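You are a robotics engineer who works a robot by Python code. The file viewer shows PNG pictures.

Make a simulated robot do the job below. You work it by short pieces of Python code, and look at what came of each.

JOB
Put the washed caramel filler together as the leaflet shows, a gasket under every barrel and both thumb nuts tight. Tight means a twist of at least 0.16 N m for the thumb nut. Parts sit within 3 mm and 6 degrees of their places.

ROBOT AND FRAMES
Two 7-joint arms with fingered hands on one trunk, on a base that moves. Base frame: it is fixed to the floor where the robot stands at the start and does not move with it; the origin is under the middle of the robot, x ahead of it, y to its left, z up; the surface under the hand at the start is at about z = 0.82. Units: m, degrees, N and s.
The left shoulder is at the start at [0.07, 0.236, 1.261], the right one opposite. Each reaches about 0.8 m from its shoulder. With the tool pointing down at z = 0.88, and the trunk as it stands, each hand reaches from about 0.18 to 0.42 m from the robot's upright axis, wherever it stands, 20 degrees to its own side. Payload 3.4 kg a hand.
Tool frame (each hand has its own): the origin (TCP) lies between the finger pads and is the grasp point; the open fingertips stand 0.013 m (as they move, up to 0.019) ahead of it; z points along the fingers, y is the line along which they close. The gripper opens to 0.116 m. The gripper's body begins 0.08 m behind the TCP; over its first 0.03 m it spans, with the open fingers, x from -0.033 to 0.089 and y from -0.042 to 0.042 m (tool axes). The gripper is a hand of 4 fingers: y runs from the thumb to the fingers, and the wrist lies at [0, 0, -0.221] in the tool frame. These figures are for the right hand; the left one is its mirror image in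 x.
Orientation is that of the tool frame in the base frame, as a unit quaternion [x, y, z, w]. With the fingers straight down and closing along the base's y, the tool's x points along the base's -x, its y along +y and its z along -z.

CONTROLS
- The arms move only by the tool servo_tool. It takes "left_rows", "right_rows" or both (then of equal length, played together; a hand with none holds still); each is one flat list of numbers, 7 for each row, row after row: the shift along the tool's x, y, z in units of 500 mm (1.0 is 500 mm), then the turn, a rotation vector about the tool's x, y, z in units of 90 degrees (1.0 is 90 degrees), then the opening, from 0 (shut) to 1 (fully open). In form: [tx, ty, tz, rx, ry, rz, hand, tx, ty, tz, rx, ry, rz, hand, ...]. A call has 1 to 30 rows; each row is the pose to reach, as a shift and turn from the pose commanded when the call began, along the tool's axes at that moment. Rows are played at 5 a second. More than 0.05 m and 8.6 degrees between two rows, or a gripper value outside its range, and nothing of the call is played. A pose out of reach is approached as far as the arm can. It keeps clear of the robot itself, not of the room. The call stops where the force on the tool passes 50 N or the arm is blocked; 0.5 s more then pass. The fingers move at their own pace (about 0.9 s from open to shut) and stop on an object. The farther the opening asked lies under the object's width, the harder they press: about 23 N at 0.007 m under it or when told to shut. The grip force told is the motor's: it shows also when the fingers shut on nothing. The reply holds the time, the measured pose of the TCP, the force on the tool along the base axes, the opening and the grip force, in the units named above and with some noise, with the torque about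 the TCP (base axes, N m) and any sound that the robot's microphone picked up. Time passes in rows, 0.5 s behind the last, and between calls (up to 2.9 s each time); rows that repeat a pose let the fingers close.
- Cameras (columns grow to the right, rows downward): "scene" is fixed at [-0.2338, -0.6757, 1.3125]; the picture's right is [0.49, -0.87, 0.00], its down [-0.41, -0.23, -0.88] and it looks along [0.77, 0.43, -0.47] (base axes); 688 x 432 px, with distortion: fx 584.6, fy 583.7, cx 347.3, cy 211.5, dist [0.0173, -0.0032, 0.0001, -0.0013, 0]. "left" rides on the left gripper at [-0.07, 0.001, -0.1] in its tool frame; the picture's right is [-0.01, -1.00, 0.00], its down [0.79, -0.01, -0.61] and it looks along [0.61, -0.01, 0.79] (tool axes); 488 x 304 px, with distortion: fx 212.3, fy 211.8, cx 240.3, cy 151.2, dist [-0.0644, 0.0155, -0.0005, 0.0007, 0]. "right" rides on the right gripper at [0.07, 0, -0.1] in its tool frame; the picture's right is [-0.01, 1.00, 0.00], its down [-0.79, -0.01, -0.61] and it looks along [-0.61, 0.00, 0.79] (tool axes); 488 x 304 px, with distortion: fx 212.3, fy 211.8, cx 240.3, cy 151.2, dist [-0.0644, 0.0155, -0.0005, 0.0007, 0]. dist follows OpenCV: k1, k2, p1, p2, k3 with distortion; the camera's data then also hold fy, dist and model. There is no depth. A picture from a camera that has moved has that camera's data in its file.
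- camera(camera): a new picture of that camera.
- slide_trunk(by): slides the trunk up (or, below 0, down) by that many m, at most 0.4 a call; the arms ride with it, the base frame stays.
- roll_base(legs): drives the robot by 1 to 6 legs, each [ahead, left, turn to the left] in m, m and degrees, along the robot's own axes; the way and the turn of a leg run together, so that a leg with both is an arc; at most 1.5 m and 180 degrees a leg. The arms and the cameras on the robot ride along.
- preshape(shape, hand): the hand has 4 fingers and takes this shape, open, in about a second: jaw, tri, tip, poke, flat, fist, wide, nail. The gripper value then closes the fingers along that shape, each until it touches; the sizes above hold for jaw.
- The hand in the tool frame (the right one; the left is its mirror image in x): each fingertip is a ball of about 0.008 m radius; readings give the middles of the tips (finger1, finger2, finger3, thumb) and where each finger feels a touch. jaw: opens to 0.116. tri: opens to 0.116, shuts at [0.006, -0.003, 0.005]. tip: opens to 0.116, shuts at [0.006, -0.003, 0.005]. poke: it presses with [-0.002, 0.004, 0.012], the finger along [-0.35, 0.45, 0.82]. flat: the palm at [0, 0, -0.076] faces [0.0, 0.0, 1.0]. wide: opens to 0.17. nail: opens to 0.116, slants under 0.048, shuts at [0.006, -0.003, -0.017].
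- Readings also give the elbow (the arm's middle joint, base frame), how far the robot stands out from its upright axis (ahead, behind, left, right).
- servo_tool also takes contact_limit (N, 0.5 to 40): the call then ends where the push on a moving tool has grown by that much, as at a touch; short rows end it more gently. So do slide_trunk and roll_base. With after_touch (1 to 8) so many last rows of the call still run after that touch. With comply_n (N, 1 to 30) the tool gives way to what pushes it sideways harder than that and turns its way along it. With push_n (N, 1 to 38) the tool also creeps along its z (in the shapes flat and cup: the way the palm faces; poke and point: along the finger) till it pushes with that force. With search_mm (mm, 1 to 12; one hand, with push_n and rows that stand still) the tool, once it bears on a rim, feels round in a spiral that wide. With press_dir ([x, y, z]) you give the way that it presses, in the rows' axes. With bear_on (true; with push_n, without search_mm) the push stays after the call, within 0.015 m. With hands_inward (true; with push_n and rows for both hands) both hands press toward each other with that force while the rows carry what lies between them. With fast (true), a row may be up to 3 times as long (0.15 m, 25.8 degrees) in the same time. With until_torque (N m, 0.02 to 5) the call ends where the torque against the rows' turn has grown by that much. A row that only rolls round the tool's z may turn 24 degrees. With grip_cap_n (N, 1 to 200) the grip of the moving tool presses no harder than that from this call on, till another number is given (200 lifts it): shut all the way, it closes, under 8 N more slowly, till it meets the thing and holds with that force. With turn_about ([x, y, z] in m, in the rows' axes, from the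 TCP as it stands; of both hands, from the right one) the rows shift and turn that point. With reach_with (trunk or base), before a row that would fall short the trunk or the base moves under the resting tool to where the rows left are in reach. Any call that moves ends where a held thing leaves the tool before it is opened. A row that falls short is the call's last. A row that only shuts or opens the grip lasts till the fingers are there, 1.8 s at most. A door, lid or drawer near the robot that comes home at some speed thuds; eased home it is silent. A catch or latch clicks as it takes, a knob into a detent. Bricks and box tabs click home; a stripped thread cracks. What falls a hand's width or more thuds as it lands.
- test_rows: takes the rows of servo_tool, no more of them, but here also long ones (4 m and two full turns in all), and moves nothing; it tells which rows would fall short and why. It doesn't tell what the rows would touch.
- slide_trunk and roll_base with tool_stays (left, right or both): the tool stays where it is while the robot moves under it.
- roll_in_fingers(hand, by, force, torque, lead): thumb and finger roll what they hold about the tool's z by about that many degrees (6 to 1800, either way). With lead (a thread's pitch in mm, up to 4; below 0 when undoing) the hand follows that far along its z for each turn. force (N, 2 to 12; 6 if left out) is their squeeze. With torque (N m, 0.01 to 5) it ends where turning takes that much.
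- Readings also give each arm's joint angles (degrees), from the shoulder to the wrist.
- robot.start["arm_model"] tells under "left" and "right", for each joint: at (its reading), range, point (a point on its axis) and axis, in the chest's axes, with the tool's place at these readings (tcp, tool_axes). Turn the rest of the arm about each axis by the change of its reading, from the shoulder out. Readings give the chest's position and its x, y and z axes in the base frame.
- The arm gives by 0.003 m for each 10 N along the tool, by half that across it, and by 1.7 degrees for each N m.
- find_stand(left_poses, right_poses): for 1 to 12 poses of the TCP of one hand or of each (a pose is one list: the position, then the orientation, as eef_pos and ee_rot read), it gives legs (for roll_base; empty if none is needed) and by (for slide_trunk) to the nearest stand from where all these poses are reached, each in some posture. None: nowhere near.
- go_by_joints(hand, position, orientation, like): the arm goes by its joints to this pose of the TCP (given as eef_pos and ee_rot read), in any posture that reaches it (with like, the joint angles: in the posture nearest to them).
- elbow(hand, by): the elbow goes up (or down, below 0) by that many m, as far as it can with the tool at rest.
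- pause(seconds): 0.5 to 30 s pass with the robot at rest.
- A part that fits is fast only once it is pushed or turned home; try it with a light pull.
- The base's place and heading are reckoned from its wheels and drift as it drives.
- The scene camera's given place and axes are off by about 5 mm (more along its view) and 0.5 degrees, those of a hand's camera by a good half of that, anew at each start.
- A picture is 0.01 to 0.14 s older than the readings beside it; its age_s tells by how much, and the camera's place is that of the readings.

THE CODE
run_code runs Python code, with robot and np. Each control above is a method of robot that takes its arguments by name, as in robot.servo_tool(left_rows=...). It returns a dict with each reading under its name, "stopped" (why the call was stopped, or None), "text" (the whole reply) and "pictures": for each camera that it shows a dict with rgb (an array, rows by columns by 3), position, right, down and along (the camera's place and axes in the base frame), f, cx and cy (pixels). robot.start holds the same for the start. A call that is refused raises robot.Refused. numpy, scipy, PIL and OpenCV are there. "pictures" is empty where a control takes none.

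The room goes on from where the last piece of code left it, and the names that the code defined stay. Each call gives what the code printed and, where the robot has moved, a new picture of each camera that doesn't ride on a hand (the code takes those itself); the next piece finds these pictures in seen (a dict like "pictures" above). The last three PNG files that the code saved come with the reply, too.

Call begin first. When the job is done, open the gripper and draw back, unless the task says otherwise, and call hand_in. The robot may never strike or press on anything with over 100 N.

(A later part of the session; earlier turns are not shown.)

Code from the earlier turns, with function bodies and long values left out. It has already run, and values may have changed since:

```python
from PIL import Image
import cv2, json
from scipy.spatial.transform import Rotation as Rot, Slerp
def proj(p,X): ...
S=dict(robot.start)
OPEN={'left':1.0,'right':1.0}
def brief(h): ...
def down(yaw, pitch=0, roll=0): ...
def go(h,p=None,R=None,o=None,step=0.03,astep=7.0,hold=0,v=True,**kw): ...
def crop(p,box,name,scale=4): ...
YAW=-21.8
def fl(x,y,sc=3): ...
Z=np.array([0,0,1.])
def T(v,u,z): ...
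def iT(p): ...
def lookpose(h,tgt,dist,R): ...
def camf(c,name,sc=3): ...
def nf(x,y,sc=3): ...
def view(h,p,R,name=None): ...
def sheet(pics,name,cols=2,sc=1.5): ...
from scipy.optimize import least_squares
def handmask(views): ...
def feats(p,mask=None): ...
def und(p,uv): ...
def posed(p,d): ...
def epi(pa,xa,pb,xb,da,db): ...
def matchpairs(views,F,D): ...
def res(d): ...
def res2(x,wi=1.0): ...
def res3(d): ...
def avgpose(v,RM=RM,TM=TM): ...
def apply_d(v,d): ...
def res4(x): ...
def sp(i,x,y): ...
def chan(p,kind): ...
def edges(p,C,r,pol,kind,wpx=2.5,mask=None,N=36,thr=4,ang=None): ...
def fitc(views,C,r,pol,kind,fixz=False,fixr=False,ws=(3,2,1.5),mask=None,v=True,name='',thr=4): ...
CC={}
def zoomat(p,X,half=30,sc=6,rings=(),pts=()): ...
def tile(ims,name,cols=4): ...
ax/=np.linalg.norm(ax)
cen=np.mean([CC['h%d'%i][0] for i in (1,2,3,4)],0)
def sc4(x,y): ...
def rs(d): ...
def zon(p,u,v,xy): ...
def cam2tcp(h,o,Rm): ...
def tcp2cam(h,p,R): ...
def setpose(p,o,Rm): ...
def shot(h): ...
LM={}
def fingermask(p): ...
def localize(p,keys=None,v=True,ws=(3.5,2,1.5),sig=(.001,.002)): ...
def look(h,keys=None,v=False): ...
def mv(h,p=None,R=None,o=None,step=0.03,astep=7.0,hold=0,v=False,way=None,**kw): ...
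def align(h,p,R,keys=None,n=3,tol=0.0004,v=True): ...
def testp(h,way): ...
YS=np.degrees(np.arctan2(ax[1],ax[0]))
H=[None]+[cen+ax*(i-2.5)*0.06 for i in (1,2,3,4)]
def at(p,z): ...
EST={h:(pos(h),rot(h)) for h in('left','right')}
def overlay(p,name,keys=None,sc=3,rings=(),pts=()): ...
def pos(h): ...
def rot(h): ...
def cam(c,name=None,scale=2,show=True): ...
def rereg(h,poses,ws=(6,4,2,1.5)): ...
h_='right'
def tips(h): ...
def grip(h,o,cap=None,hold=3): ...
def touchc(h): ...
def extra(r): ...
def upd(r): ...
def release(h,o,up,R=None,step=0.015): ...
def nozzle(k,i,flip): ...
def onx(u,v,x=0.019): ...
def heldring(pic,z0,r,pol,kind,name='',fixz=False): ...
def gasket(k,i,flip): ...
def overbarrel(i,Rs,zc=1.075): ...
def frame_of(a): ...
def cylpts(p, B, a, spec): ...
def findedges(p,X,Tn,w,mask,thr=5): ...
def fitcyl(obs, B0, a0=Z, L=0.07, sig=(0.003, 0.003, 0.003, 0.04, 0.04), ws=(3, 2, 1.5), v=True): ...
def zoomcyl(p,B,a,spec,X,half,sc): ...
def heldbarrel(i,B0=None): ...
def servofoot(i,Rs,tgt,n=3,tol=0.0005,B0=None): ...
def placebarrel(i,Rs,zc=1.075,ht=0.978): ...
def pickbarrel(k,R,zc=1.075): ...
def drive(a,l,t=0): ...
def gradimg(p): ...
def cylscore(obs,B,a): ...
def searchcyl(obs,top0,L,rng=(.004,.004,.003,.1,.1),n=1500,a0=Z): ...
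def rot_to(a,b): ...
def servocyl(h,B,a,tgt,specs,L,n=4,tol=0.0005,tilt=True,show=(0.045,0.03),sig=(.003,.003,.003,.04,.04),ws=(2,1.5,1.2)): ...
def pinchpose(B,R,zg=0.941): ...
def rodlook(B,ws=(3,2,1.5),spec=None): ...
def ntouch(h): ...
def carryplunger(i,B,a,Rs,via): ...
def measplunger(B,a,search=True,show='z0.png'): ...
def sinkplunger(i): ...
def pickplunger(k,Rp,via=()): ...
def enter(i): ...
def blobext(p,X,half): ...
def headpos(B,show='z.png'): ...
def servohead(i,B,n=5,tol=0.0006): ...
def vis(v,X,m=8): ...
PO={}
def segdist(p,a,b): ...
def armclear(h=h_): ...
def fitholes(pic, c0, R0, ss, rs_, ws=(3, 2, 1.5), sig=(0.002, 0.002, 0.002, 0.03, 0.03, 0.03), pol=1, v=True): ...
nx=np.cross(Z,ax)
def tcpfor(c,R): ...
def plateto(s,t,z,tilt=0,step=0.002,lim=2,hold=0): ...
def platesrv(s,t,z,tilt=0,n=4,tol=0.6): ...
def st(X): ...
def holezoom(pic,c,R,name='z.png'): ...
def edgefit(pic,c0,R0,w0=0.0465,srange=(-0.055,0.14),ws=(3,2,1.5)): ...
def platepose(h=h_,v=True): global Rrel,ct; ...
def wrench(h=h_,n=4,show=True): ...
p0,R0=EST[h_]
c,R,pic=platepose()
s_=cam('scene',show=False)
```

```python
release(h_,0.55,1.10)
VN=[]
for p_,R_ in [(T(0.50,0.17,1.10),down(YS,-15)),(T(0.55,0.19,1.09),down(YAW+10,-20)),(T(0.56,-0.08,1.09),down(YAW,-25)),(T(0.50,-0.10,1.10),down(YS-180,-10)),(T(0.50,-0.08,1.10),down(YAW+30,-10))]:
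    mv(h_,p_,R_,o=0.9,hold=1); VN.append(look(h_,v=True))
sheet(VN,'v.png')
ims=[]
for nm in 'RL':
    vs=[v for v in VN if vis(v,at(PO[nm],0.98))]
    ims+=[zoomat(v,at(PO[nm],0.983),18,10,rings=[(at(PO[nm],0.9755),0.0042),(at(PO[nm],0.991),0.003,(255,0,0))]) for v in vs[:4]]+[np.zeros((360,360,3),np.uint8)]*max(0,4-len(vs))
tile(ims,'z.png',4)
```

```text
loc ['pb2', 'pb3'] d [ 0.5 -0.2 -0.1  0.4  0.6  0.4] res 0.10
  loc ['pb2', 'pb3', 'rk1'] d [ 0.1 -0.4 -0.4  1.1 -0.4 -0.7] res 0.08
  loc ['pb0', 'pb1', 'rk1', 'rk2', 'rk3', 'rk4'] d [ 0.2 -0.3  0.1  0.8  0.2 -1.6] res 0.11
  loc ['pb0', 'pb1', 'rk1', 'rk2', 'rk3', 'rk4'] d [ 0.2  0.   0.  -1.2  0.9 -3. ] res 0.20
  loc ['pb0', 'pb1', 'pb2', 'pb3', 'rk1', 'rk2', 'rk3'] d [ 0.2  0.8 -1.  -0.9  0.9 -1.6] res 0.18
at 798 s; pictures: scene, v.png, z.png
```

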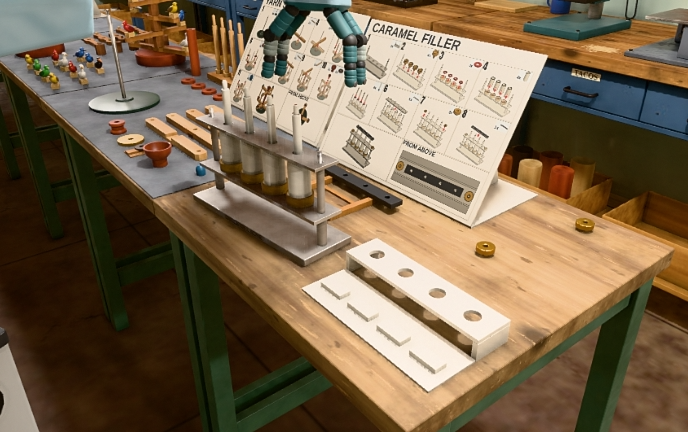

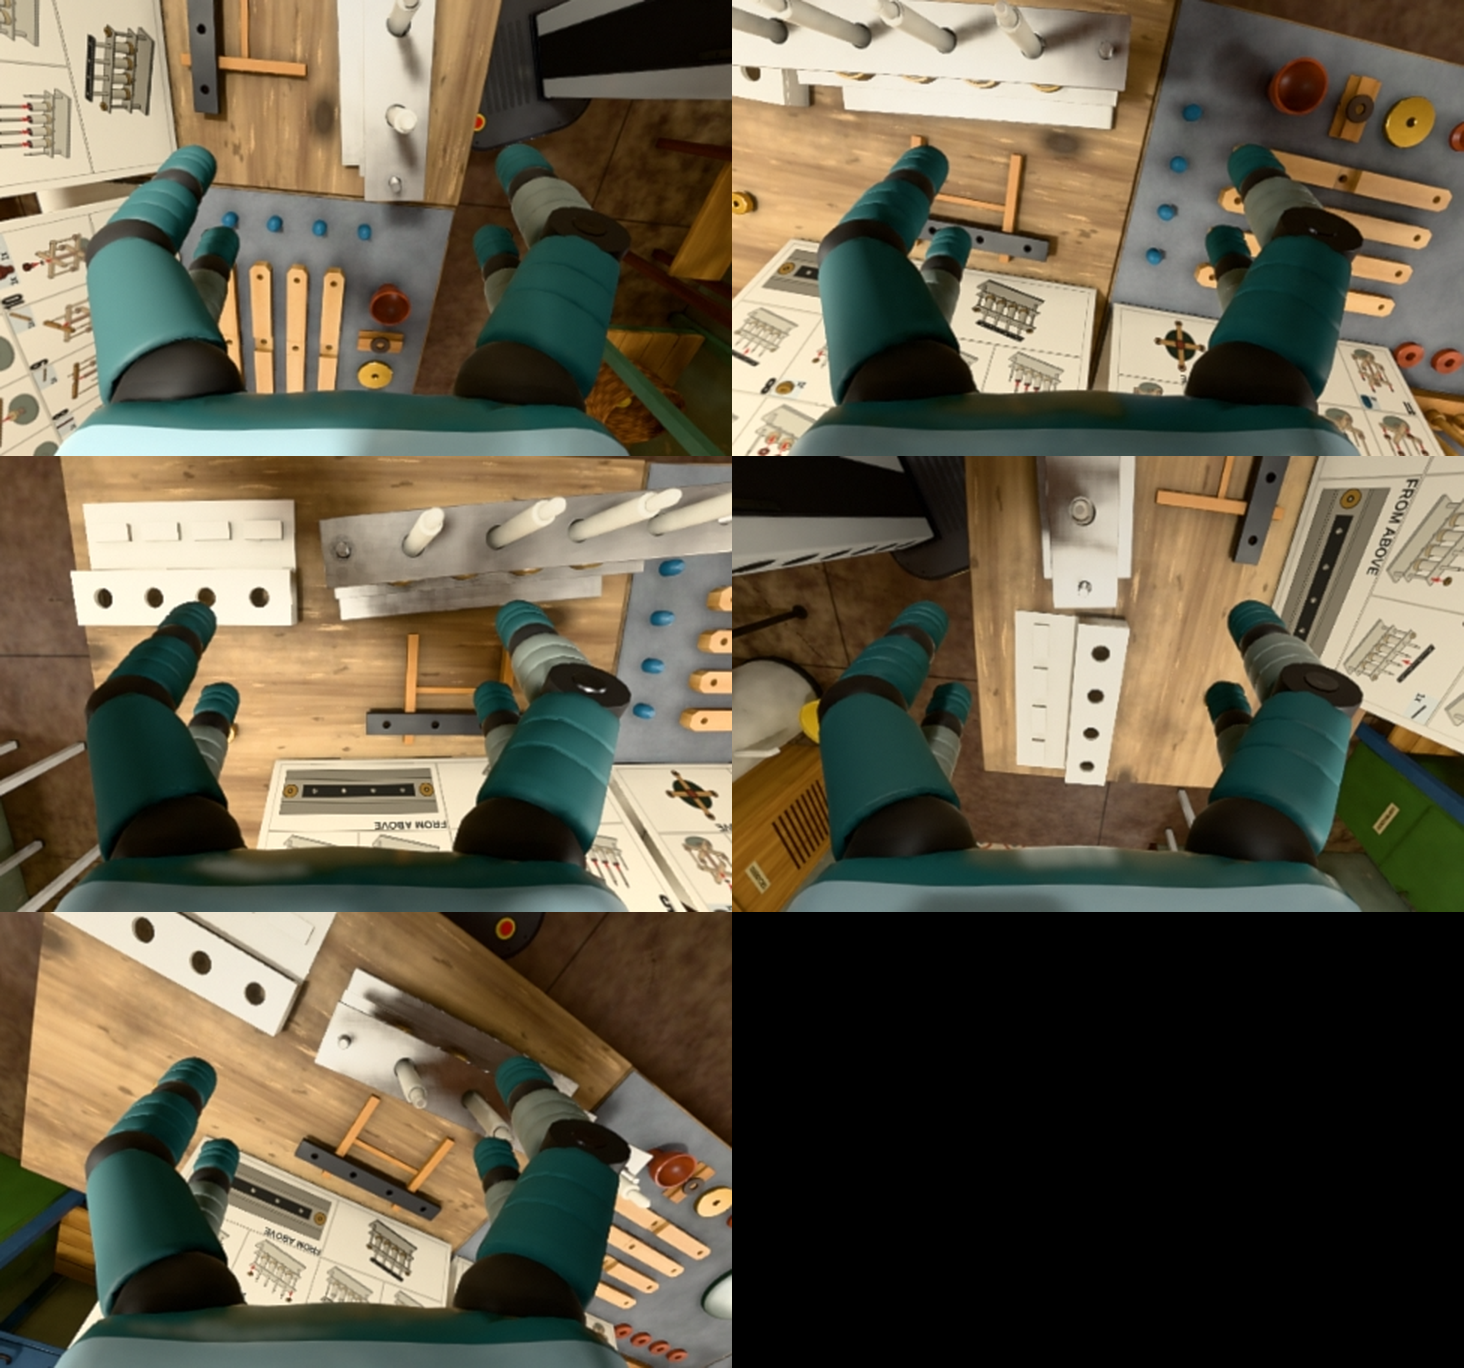

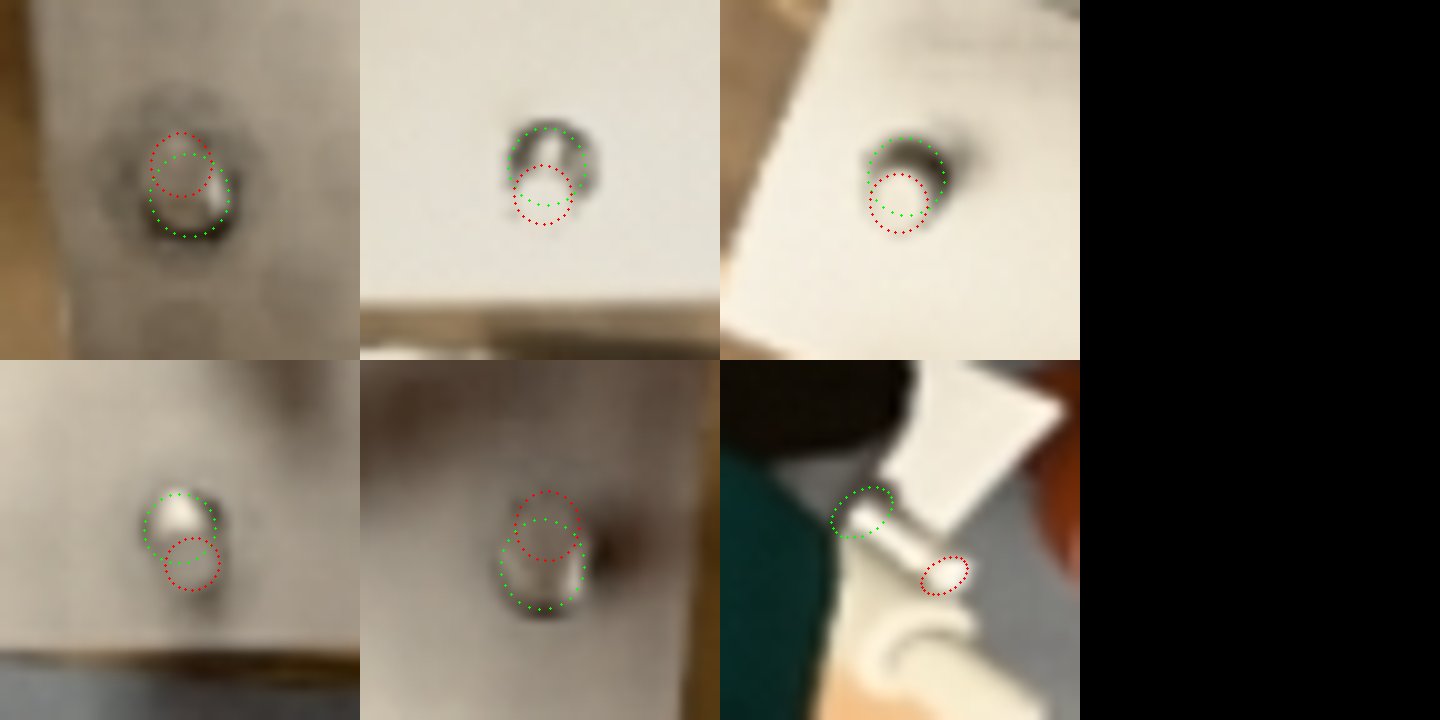

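```python
mv(h_,T(0.62,-0.25,1.06),down(YAW),o=0.3,v=True)
r=upd(robot.preshape(shape='tip',hand='right'));OPEN[h_]=1.0
mv(h_,o=0.25,hold=1)
t0=S['t'];j0=S['right_joint angles']
try:
    r=upd(robot.roll_in_fingers(hand='right',by=60,force=4));print(r['text'])
except robot.Refused as e: print('refused',e)
print(j0,S['t']-t0)
EST[h_]=(pos(h_),rot(h_))
```

```text
right t 801.2 p [ 0.4835 -0.4637  1.0605] yaw -21.7 z [ 0.0016 -0.0023 -1.    ] F [-1.3, -0.2, -0.1] M [0.02, -0.02, -0.03] w 0.0349 ff 0.2 stop None
   elbow [0.1928, -0.5327, 1.3381] joints [109.6, 85.8, -119.5, 104.8, 88.6, -79.9, -49.4]
t: 813.8
left_eef_pos: [0.3145, 0.306, 1.1969]
left_ee_rot: [-0.294, 0.955, -0.023, -0.038]
left_contact_force: [0.2, 0.6, -0.3]
left_mean force: [-0.02, 0.09, 0.08]
left_moment: [0.01, -0.03, 0.02]
left_grip_width: 0.1158
left_finger_force: 0.2
left_shape: jaw
left_fingertips: [[-0.0189, 0.0659, 0.0046], [0.0181, 0.0656, 0.0051], [0.0191, -0.0659, 0.0051], [-0.0186, -0.0663, 0.0051]]
left_joint angles: [101.5, 109.2, -78.7, 144.8, -68.3, 106.0, -17.0]
left_elbow: [0.0785, 0.4788, 1.3262]
right_eef_pos: [0.4848, -0.4644, 1.0606]
right_ee_rot: [0.189, 0.982, -0.001, 0.001]
right_contact_force: [-0.7, -0.1, -0.2]
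right_mean force: [0.06, 0.04, -0.02]
right_moment: [0.02, 0.02, 0.0]
right_grip_width: 0.0
right_finger_force: 4.1
right_shape: tip
right_fingertips: [[0.019, 0.0078, 0.0046], [-0.019, 0.0055, 0.0051], [-0.0194, -0.0075, 0.0057], [0.0176, -0.0038, 0.0056]]
right_joint angles: [109.6, 85.8, -119.5, 104.8, 88.6, -79.9, -49.4]
right_elbow: [0.1928, -0.5327, 1.3381]
trunk travel left (down, up): [-0.844, 0.096]
robot x, y, heading: [0.0739, -0.0264, 0.1]
stands out: [0.456, 0.263, 0.57, 0.567]
chest position: [0.0755, -0.027, 1.3338]
chest axes: [[1.0, 0.0009, -0.0013], [-0.0009, 1.0, 0.0002], [0.0013, -0.0002, 1.0]]
fingers rolled: 0.0
strokes: 0
stopped: the jaws are shut, and hold nothing
[109.6, 85.8, -119.5, 104.8, 88.6, -79.9, -49.4] 9.799999999999955
at 814 s; pictures: scene
```

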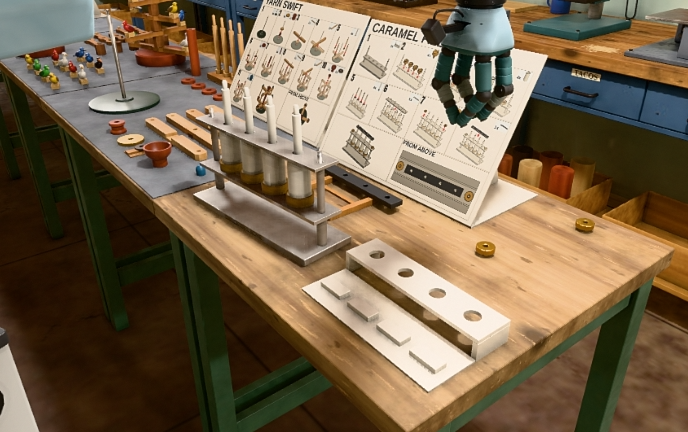

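```python
p=cam('scene',scale=2)
brief('right');print(S.get('right_fingertips'),S.get('right_joints'), [k for k in S])
```

```text
right t 813.8 p [ 0.4834 -0.4636  1.0606] yaw -21.9 z [ 0.0016 -0.0023 -1.    ] F [-0.7, -0.1, -0.2] M [0.02, 0.02, 0.0] w 0.0 ff 4.1 stop the jaws are shut, and hold nothing
[[0.019, 0.0078, 0.0046], [-0.019, 0.0055, 0.0051], [-0.0194, -0.0075, 0.0057], [0.0176, -0.0038, 0.0056]] None ['stopped', 'text', 't', 'left_eef_pos', 'left_ee_rot', 'left_contact_force', 'left_moment', 'left_grip_width', 'left_finger_force', 'left_shape', 'left_fingertips', 'left_joint angles', 'left_elbow', 'right_eef_pos', 'right_ee_rot', 'right_contact_force', 'right_moment', 'right_grip_width', 'right_finger_force', 'right_shape', 'right_fingertips', 'right_joint angles', 'right_elbow', 'trunk travel left (down, up)', 'robot x, y, heading', 'stands out', 'chest position', 'chest axes', 'pictures', 'arm_model', "left joints allow a turn about the tool's z of", "right joints allow a turn about the tool's z of", 'right hand out of reach, approached as far as the arm can', 'left hand out of reach, approached as far as the arm can', 'stopped in row 9 (right hand)', 'stopped in row 8 (right hand)', 'stopped in row 13 (right hand)', 'stopped in row 14 (right hand)', 'stopped in row 12 (right hand)', 'stopped in row 11 (right hand)', 'stopped in row 6 (right hand)', 'stopped in row 7 (right hand)', 'stopped in row 16 (right hand)', 'left_mean force', 'right_mean force', 'fingers rolled', 'strokes']
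at 814 s; pictures: scene.png
```

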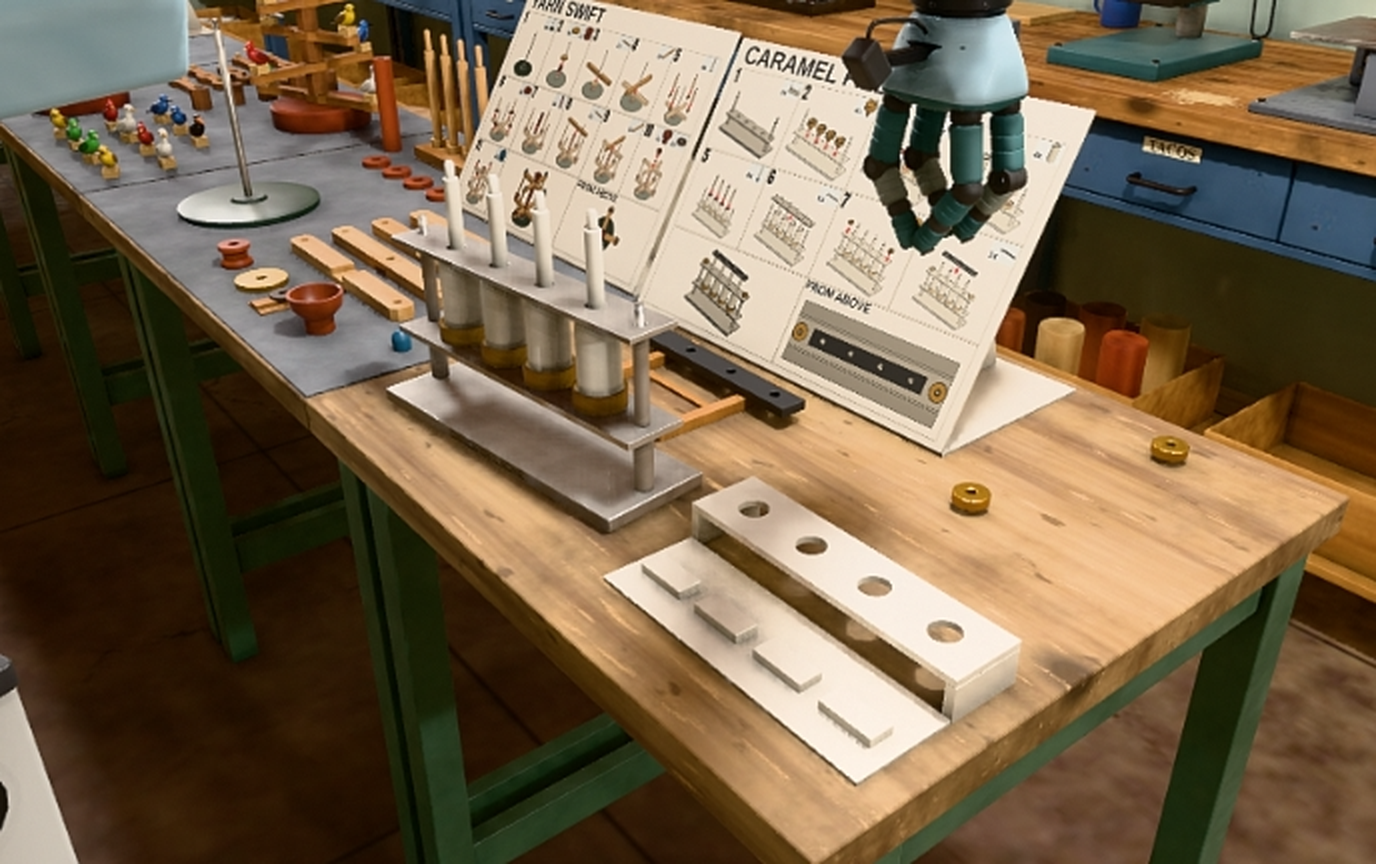

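```python
r=upd(robot.preshape(shape='jaw',hand='right')); OPEN['right']=1.0
EST['right']=(pos('right'),rot('right'))
N1=CC['n1'][0].copy()
R=down(YAW)
testp('right',[(pinchpose(N1,R,0.93),R),(pinchpose(N1,R,0.8295),R)])
mv('right',pinchpose(N1,R,0.93),R,o=0.5,hold=2,v=True)
pa=look('right',v=True)
mv('right',pinchpose(N1,R,0.875),R,hold=2,v=True)
pb=look('right',v=True)
overlay(pb,'a.png',sc=2)
tile([zoomat(pa,N1,half=30,sc=8),zoomat(pb,N1,half=40,sc=6)],'b.png')
```

```text
4 every row is in reach
right t 816.7 p [ 0.5606 -0.5013  0.9339] yaw -21.9 z [-0.0004 -0.002  -1.    ] F [-0.6, 0.2, -0.4] M [-0.03, -0.01, 0.03] w 0.0567 ff 0.1 stop None
   elbow [0.2965, -0.4889, 1.3134] joints [86.5, 60.7, -121.2, 67.3, 102.8, -57.7, -64.8]
  loc ['pb0', 'n2', 'n1'] d [ 0.6  0.3  0.1 -1.3  0.1 -0.8] res 0.26
right t 817.7 p [ 0.5583 -0.5011  0.8801] yaw -21.9 z [-0.0008  0.0063 -1.    ] F [1.3, 0.0, -0.1] M [0.01, -0.01, 0.02] w 0.0567 ff 0.0 stop None
   elbow [0.3177, -0.4694, 1.2812] joints [77.8, 54.2, -121.8, 57.4, 109.2, -51.5, -69.7]
  loc ['n2', 'n1'] d [ 0.6  0.6 -0.2 -0.6  1.3 -1.2] res 0.27
at 818 s; pictures: scene, a.png, b.png
```

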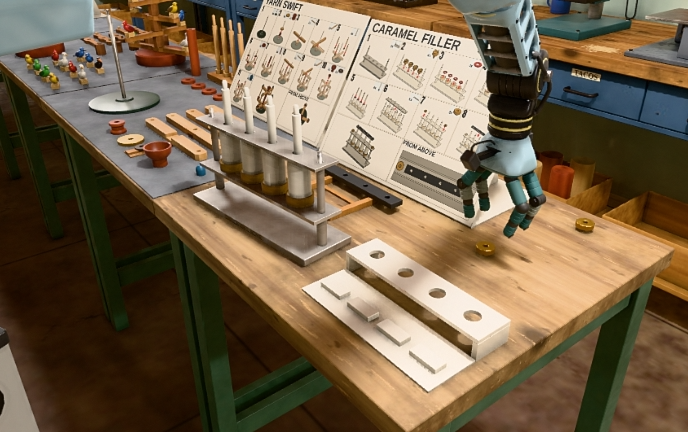

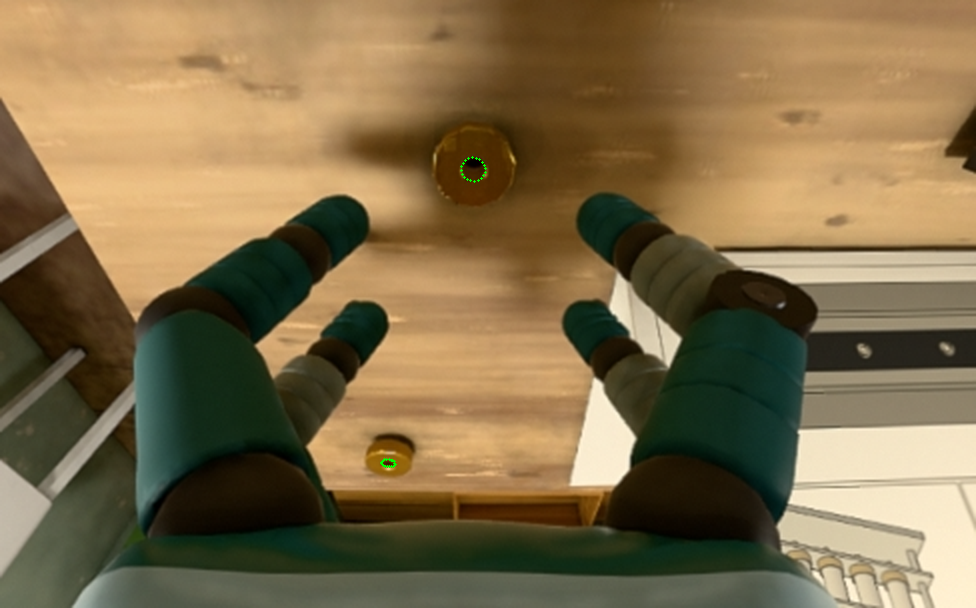

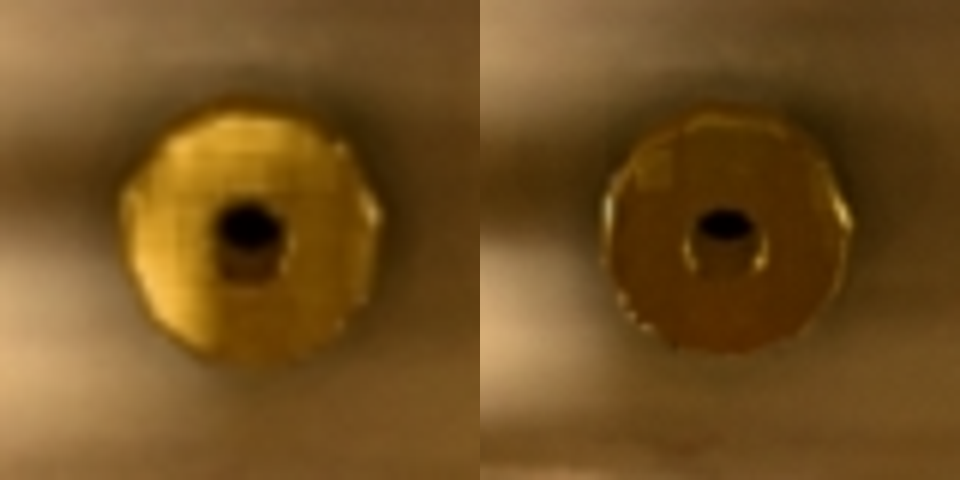

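```python
def rect(p,C,half=0.022,n=440,ex=None,ey=None):
    ex=np.array([1,0,0.]) if ex is None else ex; ey=np.cross([0,0,1.],ex) if ey is None else ey
    g=np.linspace(-half,half,n);A,B=np.meshgrid(g,-g)
    X=C+A.reshape(-1,1)*ex+B.reshape(-1,1)*ey
    uv=proj(p,X).astype(np.float32).reshape(n,n,2)
    return cv2.remap(p['rgb'],uv[...,0],uv[...,1],cv2.INTER_CUBIC)
def radial(p,C,r0=0.011,r1=0.017,n=180):
    th=np.linspace(0,2*np.pi,n,endpoint=False);rr=np.linspace(r0,r1,61)
    X=C+(rr[None,:,None]*np.c_[np.cos(th),np.sin(th),0*th][:,None,:]).reshape(-1,3)
    uv=proj(p,X).astype(np.float32).reshape(n,61,2)
    im=cv2.remap(p['rgb'].astype(np.float32),uv[...,0],uv[...,1],cv2.INTER_CUBIC)
    return th,rr,im
th,rr,im=radial(pb,N1)
b=im[...,2]; g=np.gradient(cv2.GaussianBlur(b,(5,1),1),axis=1); re=rr[np.argmax(g,1)]
def cf(x): return re-(x[0]+x[1]*np.cos(th)+x[2]*np.sin(th))
o=least_squares(cf,[0.014,0,0],loss='cauchy',f_scale=0.0003);res=cf(o.x);print(o.x)
res=np.clip(res,-0.0005,0.0005)
for k in (8,10,12,14,16):
    c=np.mean(res*np.exp(1j*k*th));print(k,round(abs(c)*2000,3),'corner at',round(np.degrees(np.angle(c))/k,1))
ims=[rect(q,N1) for q in (pa,pb)]
ims=[np.clip(i.astype(float)*1.6,0,255).astype(np.uint8) for i in ims]
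tile(ims,'b.png')
```

```text
[0.014 0.    0.   ]
8 0.053 corner at -16.8
10 0.084 corner at 11.5
12 0.145 corner at -14.6
14 0.064 corner at -1.7
16 0.077 corner at -7.5
at 818 s; pictures: b.png
```

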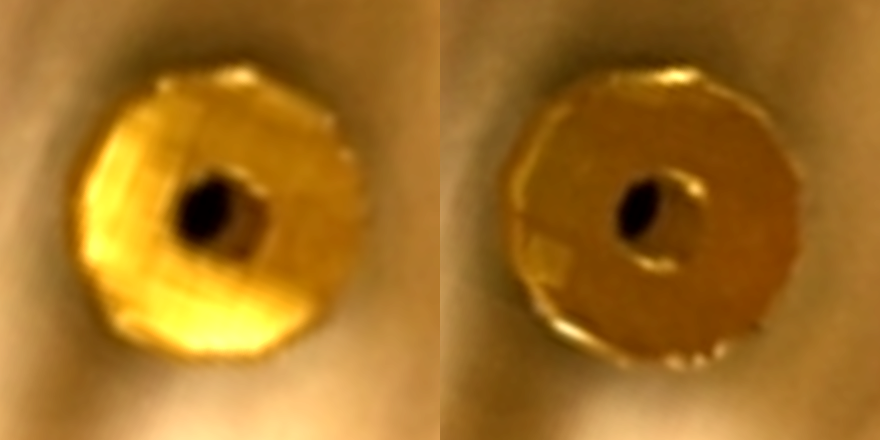

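```python
R=down(-29.6)
mv('right',pinchpose(N1,R,0.850),R,o=0.36,hold=2)
pic=align('right',pinchpose(N1,R,0.850),R,n=2,tol=0.0004)
print(np.round(tips('right'),4), S['right_grip_width'])
r=mv('right',pinchpose(N1,R,0.8305),R,step=0.005,hold=2,contact_limit=3,v=True)
pc=look('right',v=True)
tp=tips('right');print(np.round(tp,4), (tp[0]+tp[3])/2-N1)
overlay(pc,'a.png',sc=2,pts=list(tp))
```

```text
align err mm [-0.45  0.53  1.98] deg 0.10
  align err mm [-0.2   0.23  0.04] deg 0.07
[[ 0.5551 -0.47    0.8483]
 [ 0.5898 -0.4876  0.8492]
 [ 0.561  -0.5379  0.8489]
 [ 0.5279 -0.5201  0.8494]] 0.041
right t 821.2 p [ 0.5573 -0.5034  0.8358] yaw -29.6 z [ 0.0004 -0.0063 -1.    ] F [0.2, -0.9, 1.2] M [0.0, 0.0, -0.01] w 0.041 ff 0.0 stop None
   elbow [0.3272, -0.4502, 1.252] joints [68.4, 47.8, -118.6, 45.8, 113.1, -48.4, -67.2]
  no landmarks
[[ 0.5538 -0.4699  0.8302]
 [ 0.5885 -0.4876  0.8313]
 [ 0.5597 -0.5378  0.8313]
 [ 0.5265 -0.52    0.8316]] [-0.0019 -0.0011 -0.0038]
at 821 s; pictures: scene, a.png
```

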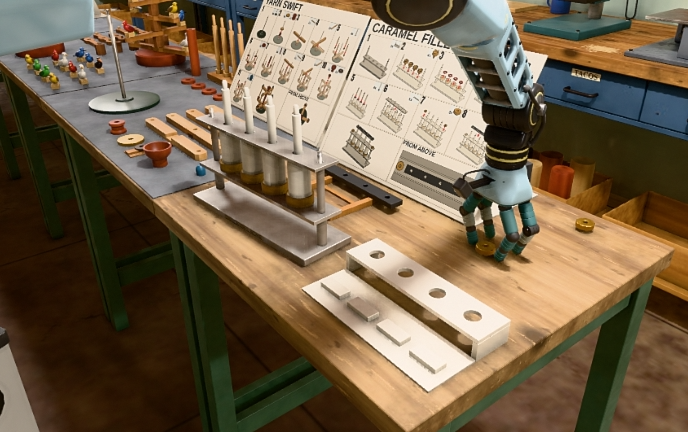

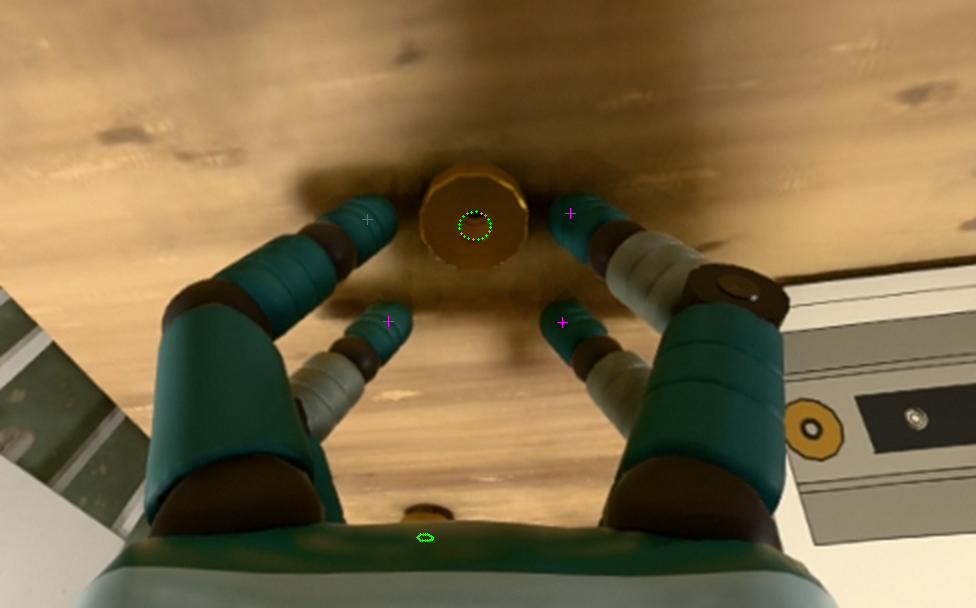

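```python
def fitnut(p,C,r=0.0140,w=0.003,ch=2,arc=115,fixr=False,v=True,excl=None):
    C=np.array(C,float)
    for ww in (w,w/2):
        th,rr,im=radial(p,C,r-ww,r+ww,120)
        d=C-p['position'];a0=np.arctan2(d[1],d[0])
        m=np.abs((th-a0+np.pi)%(2*np.pi)-np.pi)<np.radians(arc)
        if excl is not None: m&=~excl(th)
        g=np.gradient(cv2.GaussianBlur(np.ascontiguousarray(im[...,ch]),(7,1),1.5),axis=1); re=rr[np.argmax(g,1)]
        f=lambda x:(re-((r if fixr else x[0])+x[1]*np.cos(th)+x[2]*np.sin(th)))[m]*1000
        o=least_squares(f,[r,0,0],loss='cauchy',f_scale=0.25,x_scale=0.001)
        C=C+[o.x[1],o.x[2],0]; r=r if fixr else o.x[0]
    if v: print('  nut',np.round(C,4),'r %.4f'%r,'res %.2f'%np.median(abs(f(o.x))),'in tool',np.round(p['R'].inv().apply(C-p['tcp'])*1000,1))
    return C,r
for q in (pb,pic,pc): C,r_=fitnut(q,N1,arc=100)
print(np.round(np.array(S['right_fingertips'])*1000,1))
tile([np.clip(rect(q,N1).astype(float)*1.6,0,255).astype(np.uint8) for q in (pic,pc)],'b.png')
```

```text
nut [ 0.5423 -0.4939  0.8347] r 0.0138 res 0.18 in tool [17.7 -0.5 45.9]
  nut [ 0.5422 -0.494   0.8347] r 0.0140 res 0.15 in tool [19.   0.  19.3]
  nut [ 0.542  -0.4941  0.8347] r 0.0142 res 0.15 in tool [17.9  0.4  1.3]
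[[ 19.7  27.3   5.7]
 [-19.2  29.1   4.7]
 [-19.  -28.8   5. ]
 [ 18.6 -29.7   4.6]]
at 821 s; pictures: b.png
```

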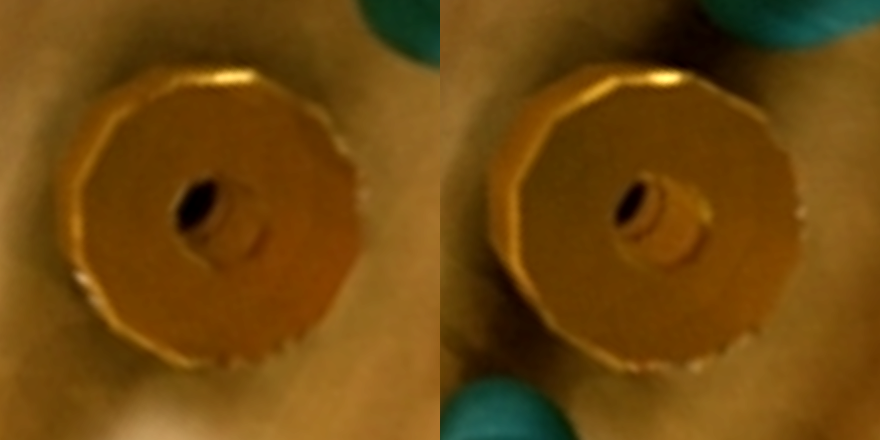

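```python
for k in range(3):
    q=look('right');C,_=fitnut(q,N1,arc=100)
    e=q['R'].inv().apply(C-q['tcp'])-[0.019,0,0]
    if np.hypot(e[0],e[1])<0.0004: break
    mv('right',pinchpose(C,R,0.8305)*[0.8,0.8,1]+EST['right'][0]*[0.2,0.2,0],R,hold=2,contact_limit=3)
brief('right')
grip('right',0.021/0.116,cap=7,hold=4)
print(S.get('right_touch'))
q=look('right');C,_=fitnut(q,N1,arc=70)
overlay(q,'a.png',sc=2,keys=[],rings=[(C,0.014)],pts=list(tips('right')))
```

```text
nut [ 0.542  -0.4941  0.8347] r 0.0142 res 0.13 in tool [18.   0.4  1.3]
  nut [ 0.5405 -0.4935  0.8347] r 0.0139 res 0.17 in tool [18.1  0.4 -1.2]
  nut [ 0.5429 -0.4947  0.8347] r 0.0141 res 0.18 in tool [18.4 -0.   0.5]
right t 823.6 p [ 0.5585 -0.5035  0.834 ] yaw -29.6 z [-0.0077  0.002  -1.    ] F [-0.3, -1.1, 1.0] M [0.03, -0.01, -0.01] w 0.0407 ff 0.1 stop None
  grip w 0.0216 ff 1.9 F [0.0, -0.6, 0.3] tips [[19.4, 20.7, 5.1], [-19.7, 10.5, 2.3], [-19.2, -10.2, 2.4], [18.1, -20.2, 5.0]]
[[0.0183, 0.0158, 0.0064], None, None, [0.0183, -0.0139, 0.0039]]
  nut [ 0.5417 -0.4929  0.8347] r 0.0145 res 0.26 in tool [19.9  0.3 -0.4]
at 826 s; pictures: scene, a.png
```

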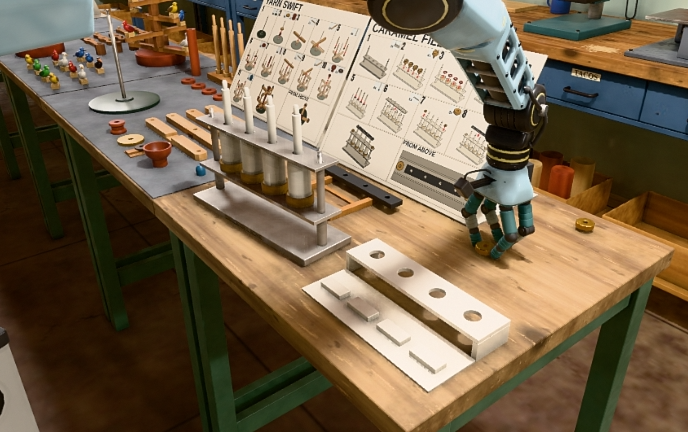

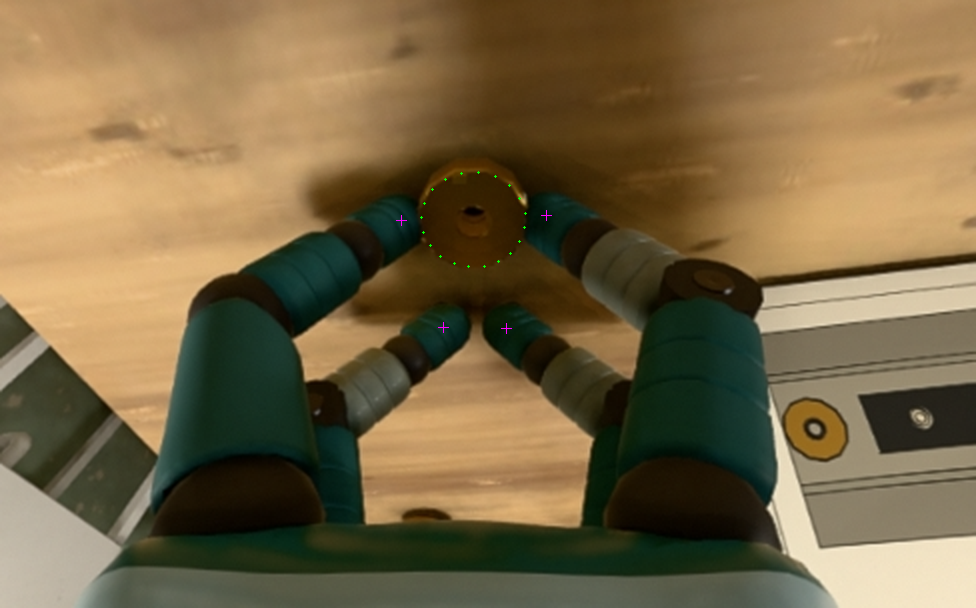

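```python
grip('right',0.012/0.116,cap=8,hold=4)
print(S.get('right_touch'))
q=look('right');C,_=fitnut(q,N1,arc=70)
if S['right_finger_force']>4:
    p0,R0=EST['right']
    mv('right',at(p0,p0[2]+0.03),R0,step=0.008,hold=2,v=True)
    print(S.get('right_touch'),S['right_fingertips'])
q2=look('right')
sheet([q,q2],'a.png',sc=1.5)
ps=cam('scene',show=False);Image.fromarray(zoomat(ps,at(N1,0.86),half=40,sc=8)).save('b.png')
```

```text
grip w 0.0212 ff 8.5 F [-0.1, -0.1, -0.4] tips [[18.2, 19.6, 4.0], [-19.6, 6.7, 1.2], [-19.3, -7.3, 0.8], [17.6, -19.7, 3.4]]
[[0.0181, 0.0152, 0.0055], None, None, [0.0177, -0.0137, 0.0037]]
  nut [ 0.5423 -0.4933  0.8347] r 0.0138 res 0.14 in tool [19.2  0.2 -0.5]
right t 828.3 p [ 0.5603 -0.5029  0.863 ] yaw -29.6 z [-0.0082  0.0001 -1.    ] F [0.5, -0.1, -0.3] M [0.02, -0.02, -0.01] w 0.0212 ff 8.4 stop None
   elbow [0.3209, -0.4634, 1.2679] joints [73.2, 51.8, -118.7, 52.3, 109.6, -51.3, -64.1]
[[0.0185, 0.0141, 0.0037], None, None, [0.0182, -0.0145, 0.0042]] [[0.0182, 0.0196, 0.004], [-0.0196, 0.0067, 0.0012], [-0.0193, -0.0073, 0.0008], [0.0176, -0.0197, 0.0034]]
at 828 s; pictures: scene, a.png, b.png
```

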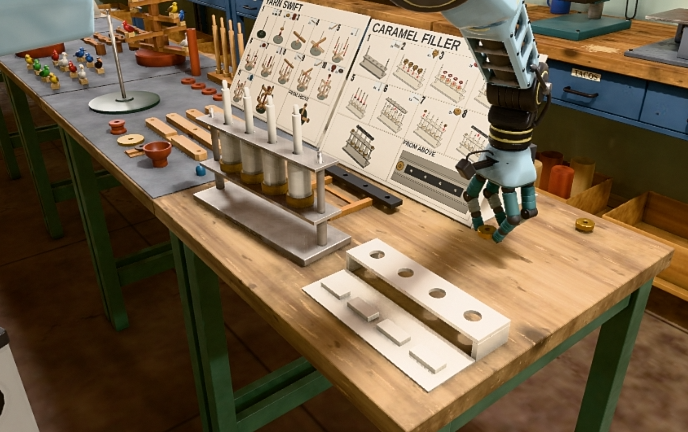

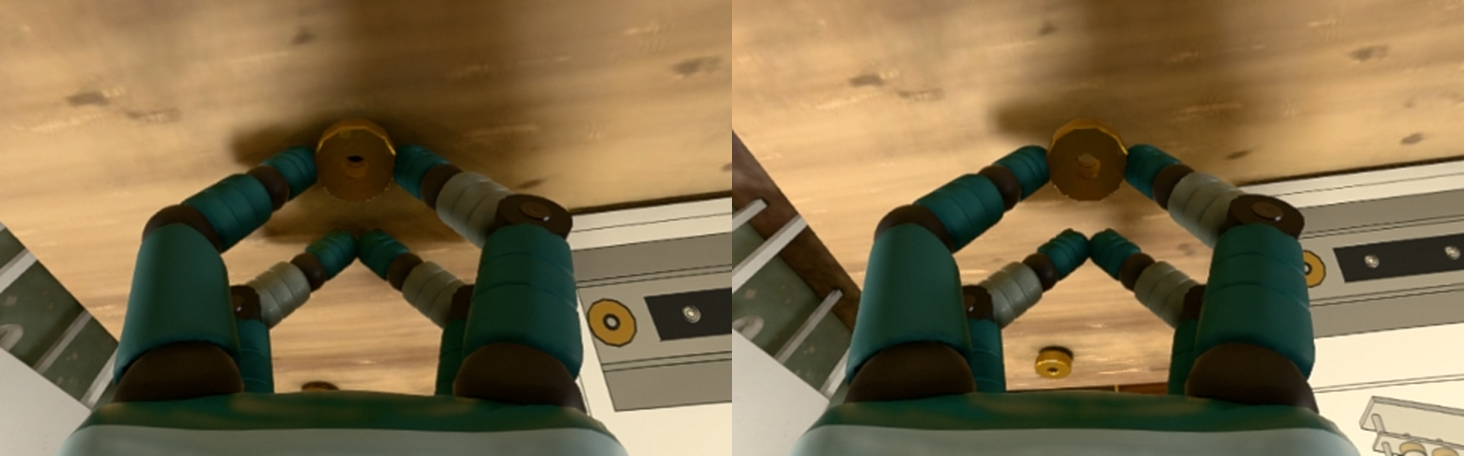

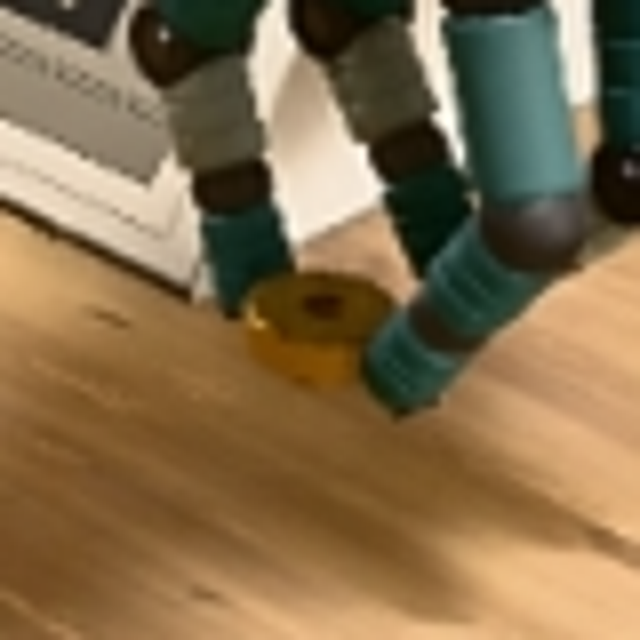

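```python
LM.pop('n1',None)
NT=np.array([0.0192,0.0002,-0.0005])   # nut top centre in tool
def nutpose(B,R,ztop): return at(B,ztop)-R.apply(NT)
SR=at(PO['R'],0.991); SL=at(PO['L'],0.991)
RR=down(YS-180)
p0,R0=EST['right']
way=[(at(p0,1.10),R0),(nutpose(SR-0.03*ax,RR,1.10),RR)]
testp('right',way+[(nutpose(SR,RR,0.989),RR),(nutpose(SR,down(YS-180+55),0.989),down(YS-180+55)),(nutpose(SR,down(YS-180-55),0.989),down(YS-180-55))])
mv('right',way=[(a,b,None) for a,b in way],step=0.025,astep=6,hold=2,v=True)
armclear()
v1=look('right',v=True)
overlay(v1,'a.png',sc=2,rings=[(SR,0.003)]+[(at(H[i],1.05),0.004) for i in (1,2,3,4)],pts=[v1['tcp']+v1['R'].apply(NT)])
```

```text
18 every row is in reach
right t 833.4 p [ 0.4088 -0.3201  1.0999] yaw -106.5 z [ 0.0028 -0.0004 -1.    ] F [-0.3, -0.7, -1.2] M [-0.04, -0.01, 0.0] w 0.0211 ff 8.0 stop None
   elbow [0.1915, -0.5329, 1.3428] joints [110.5, 85.6, -114.1, 135.8, 88.3, -86.3, 66.5]
  forearm axis to rod tops [np.float64(0.291), np.float64(0.317), np.float64(0.352), np.float64(0.393)] elbow [ 0.3757 -0.4237  1.3428] wrist [ 0.4979 -0.1456  1.3209]
  loc ['rk1', 'rk3', 'n2'] d [ 0.7  0.6  0.2 -0.9  0.4 -1.3] res 0.12
at 833 s; pictures: scene, a.png
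```

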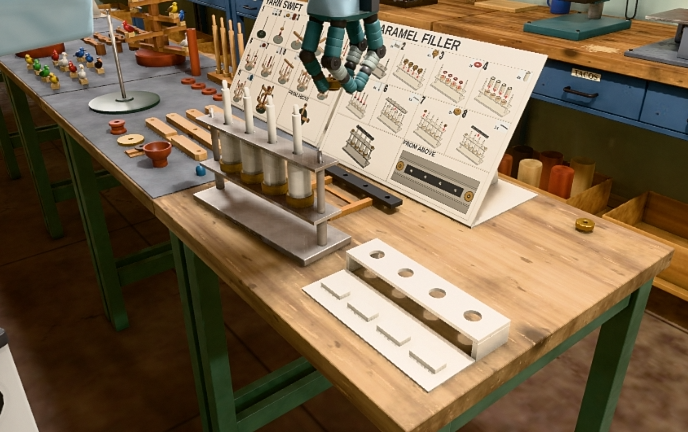

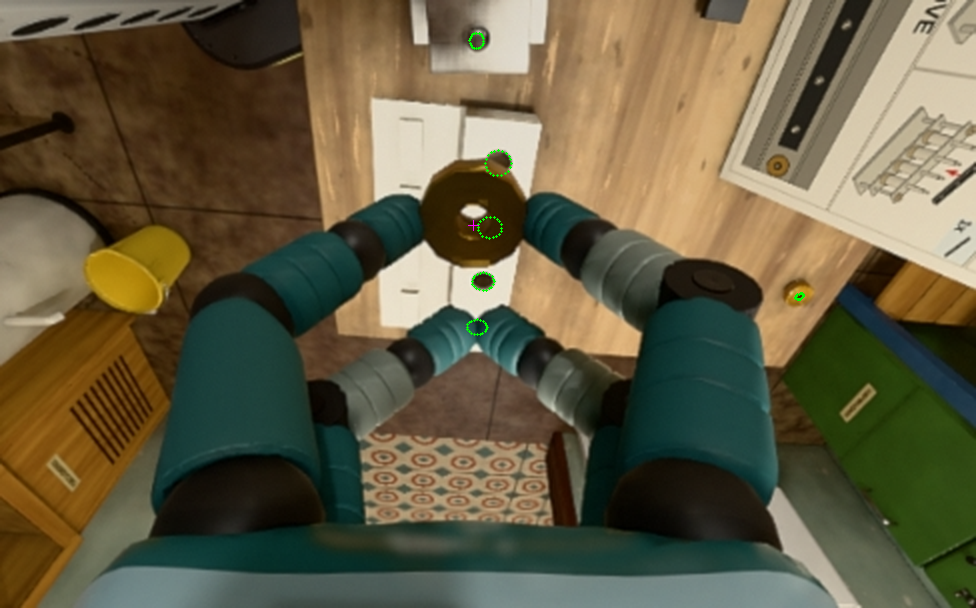

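```python
VS=[]
for s_,t_,z_ in [(-0.022,0,1.04),(-0.022,0.025,1.02),(-0.022,-0.025,1.02),(-0.022,0,1.015)]:
    mv('right',nutpose(SR+s_*ax+t_*nx,RR,z_),RR,step=0.02,hold=2,contact_limit=4)
    VS.append(look('right',v=True))
brief('right')
tile([zoomat(q,SR-[0,0,0.006],half=25,sc=8,rings=[(SR,0.003),(at(SR,0.9755),0.003,(255,0,0))]) for q in VS],'b.png',cols=4)
overlay(VS[-1],'a.png',sc=2,rings=[(SR,0.003)])
```

```text
loc ['pb0', 'rk2', 'rk4', 'n2'] d [-0.3  0.1 -0.3 -1.9  1.4 -1.6] res 0.20
  loc ['rk2', 'rk4', 'n2'] d [ 0.4  0.7  0.1 -0.9 -0.  -0.5] res 0.24
  loc ['rk2', 'rk4', 'n2'] d [ 0.2  0.7  0.1 -1.   0.3 -0.5] res 0.13
  loc ['pb0', 'rk2', 'rk4', 'n2'] d [-0.3  0.3 -0.9 -1.   1.1 -1.4] res 0.14
right t 842.4 p [ 0.4133 -0.3089  1.0115] yaw -106.5 z [ 0.0032  0.0024 -1.    ] F [-0.6, -0.3, -0.2] M [0.0, 0.01, 0.02] w 0.0211 ff 7.6 stop None
at 842 s; pictures: scene, b.png, a.png
```

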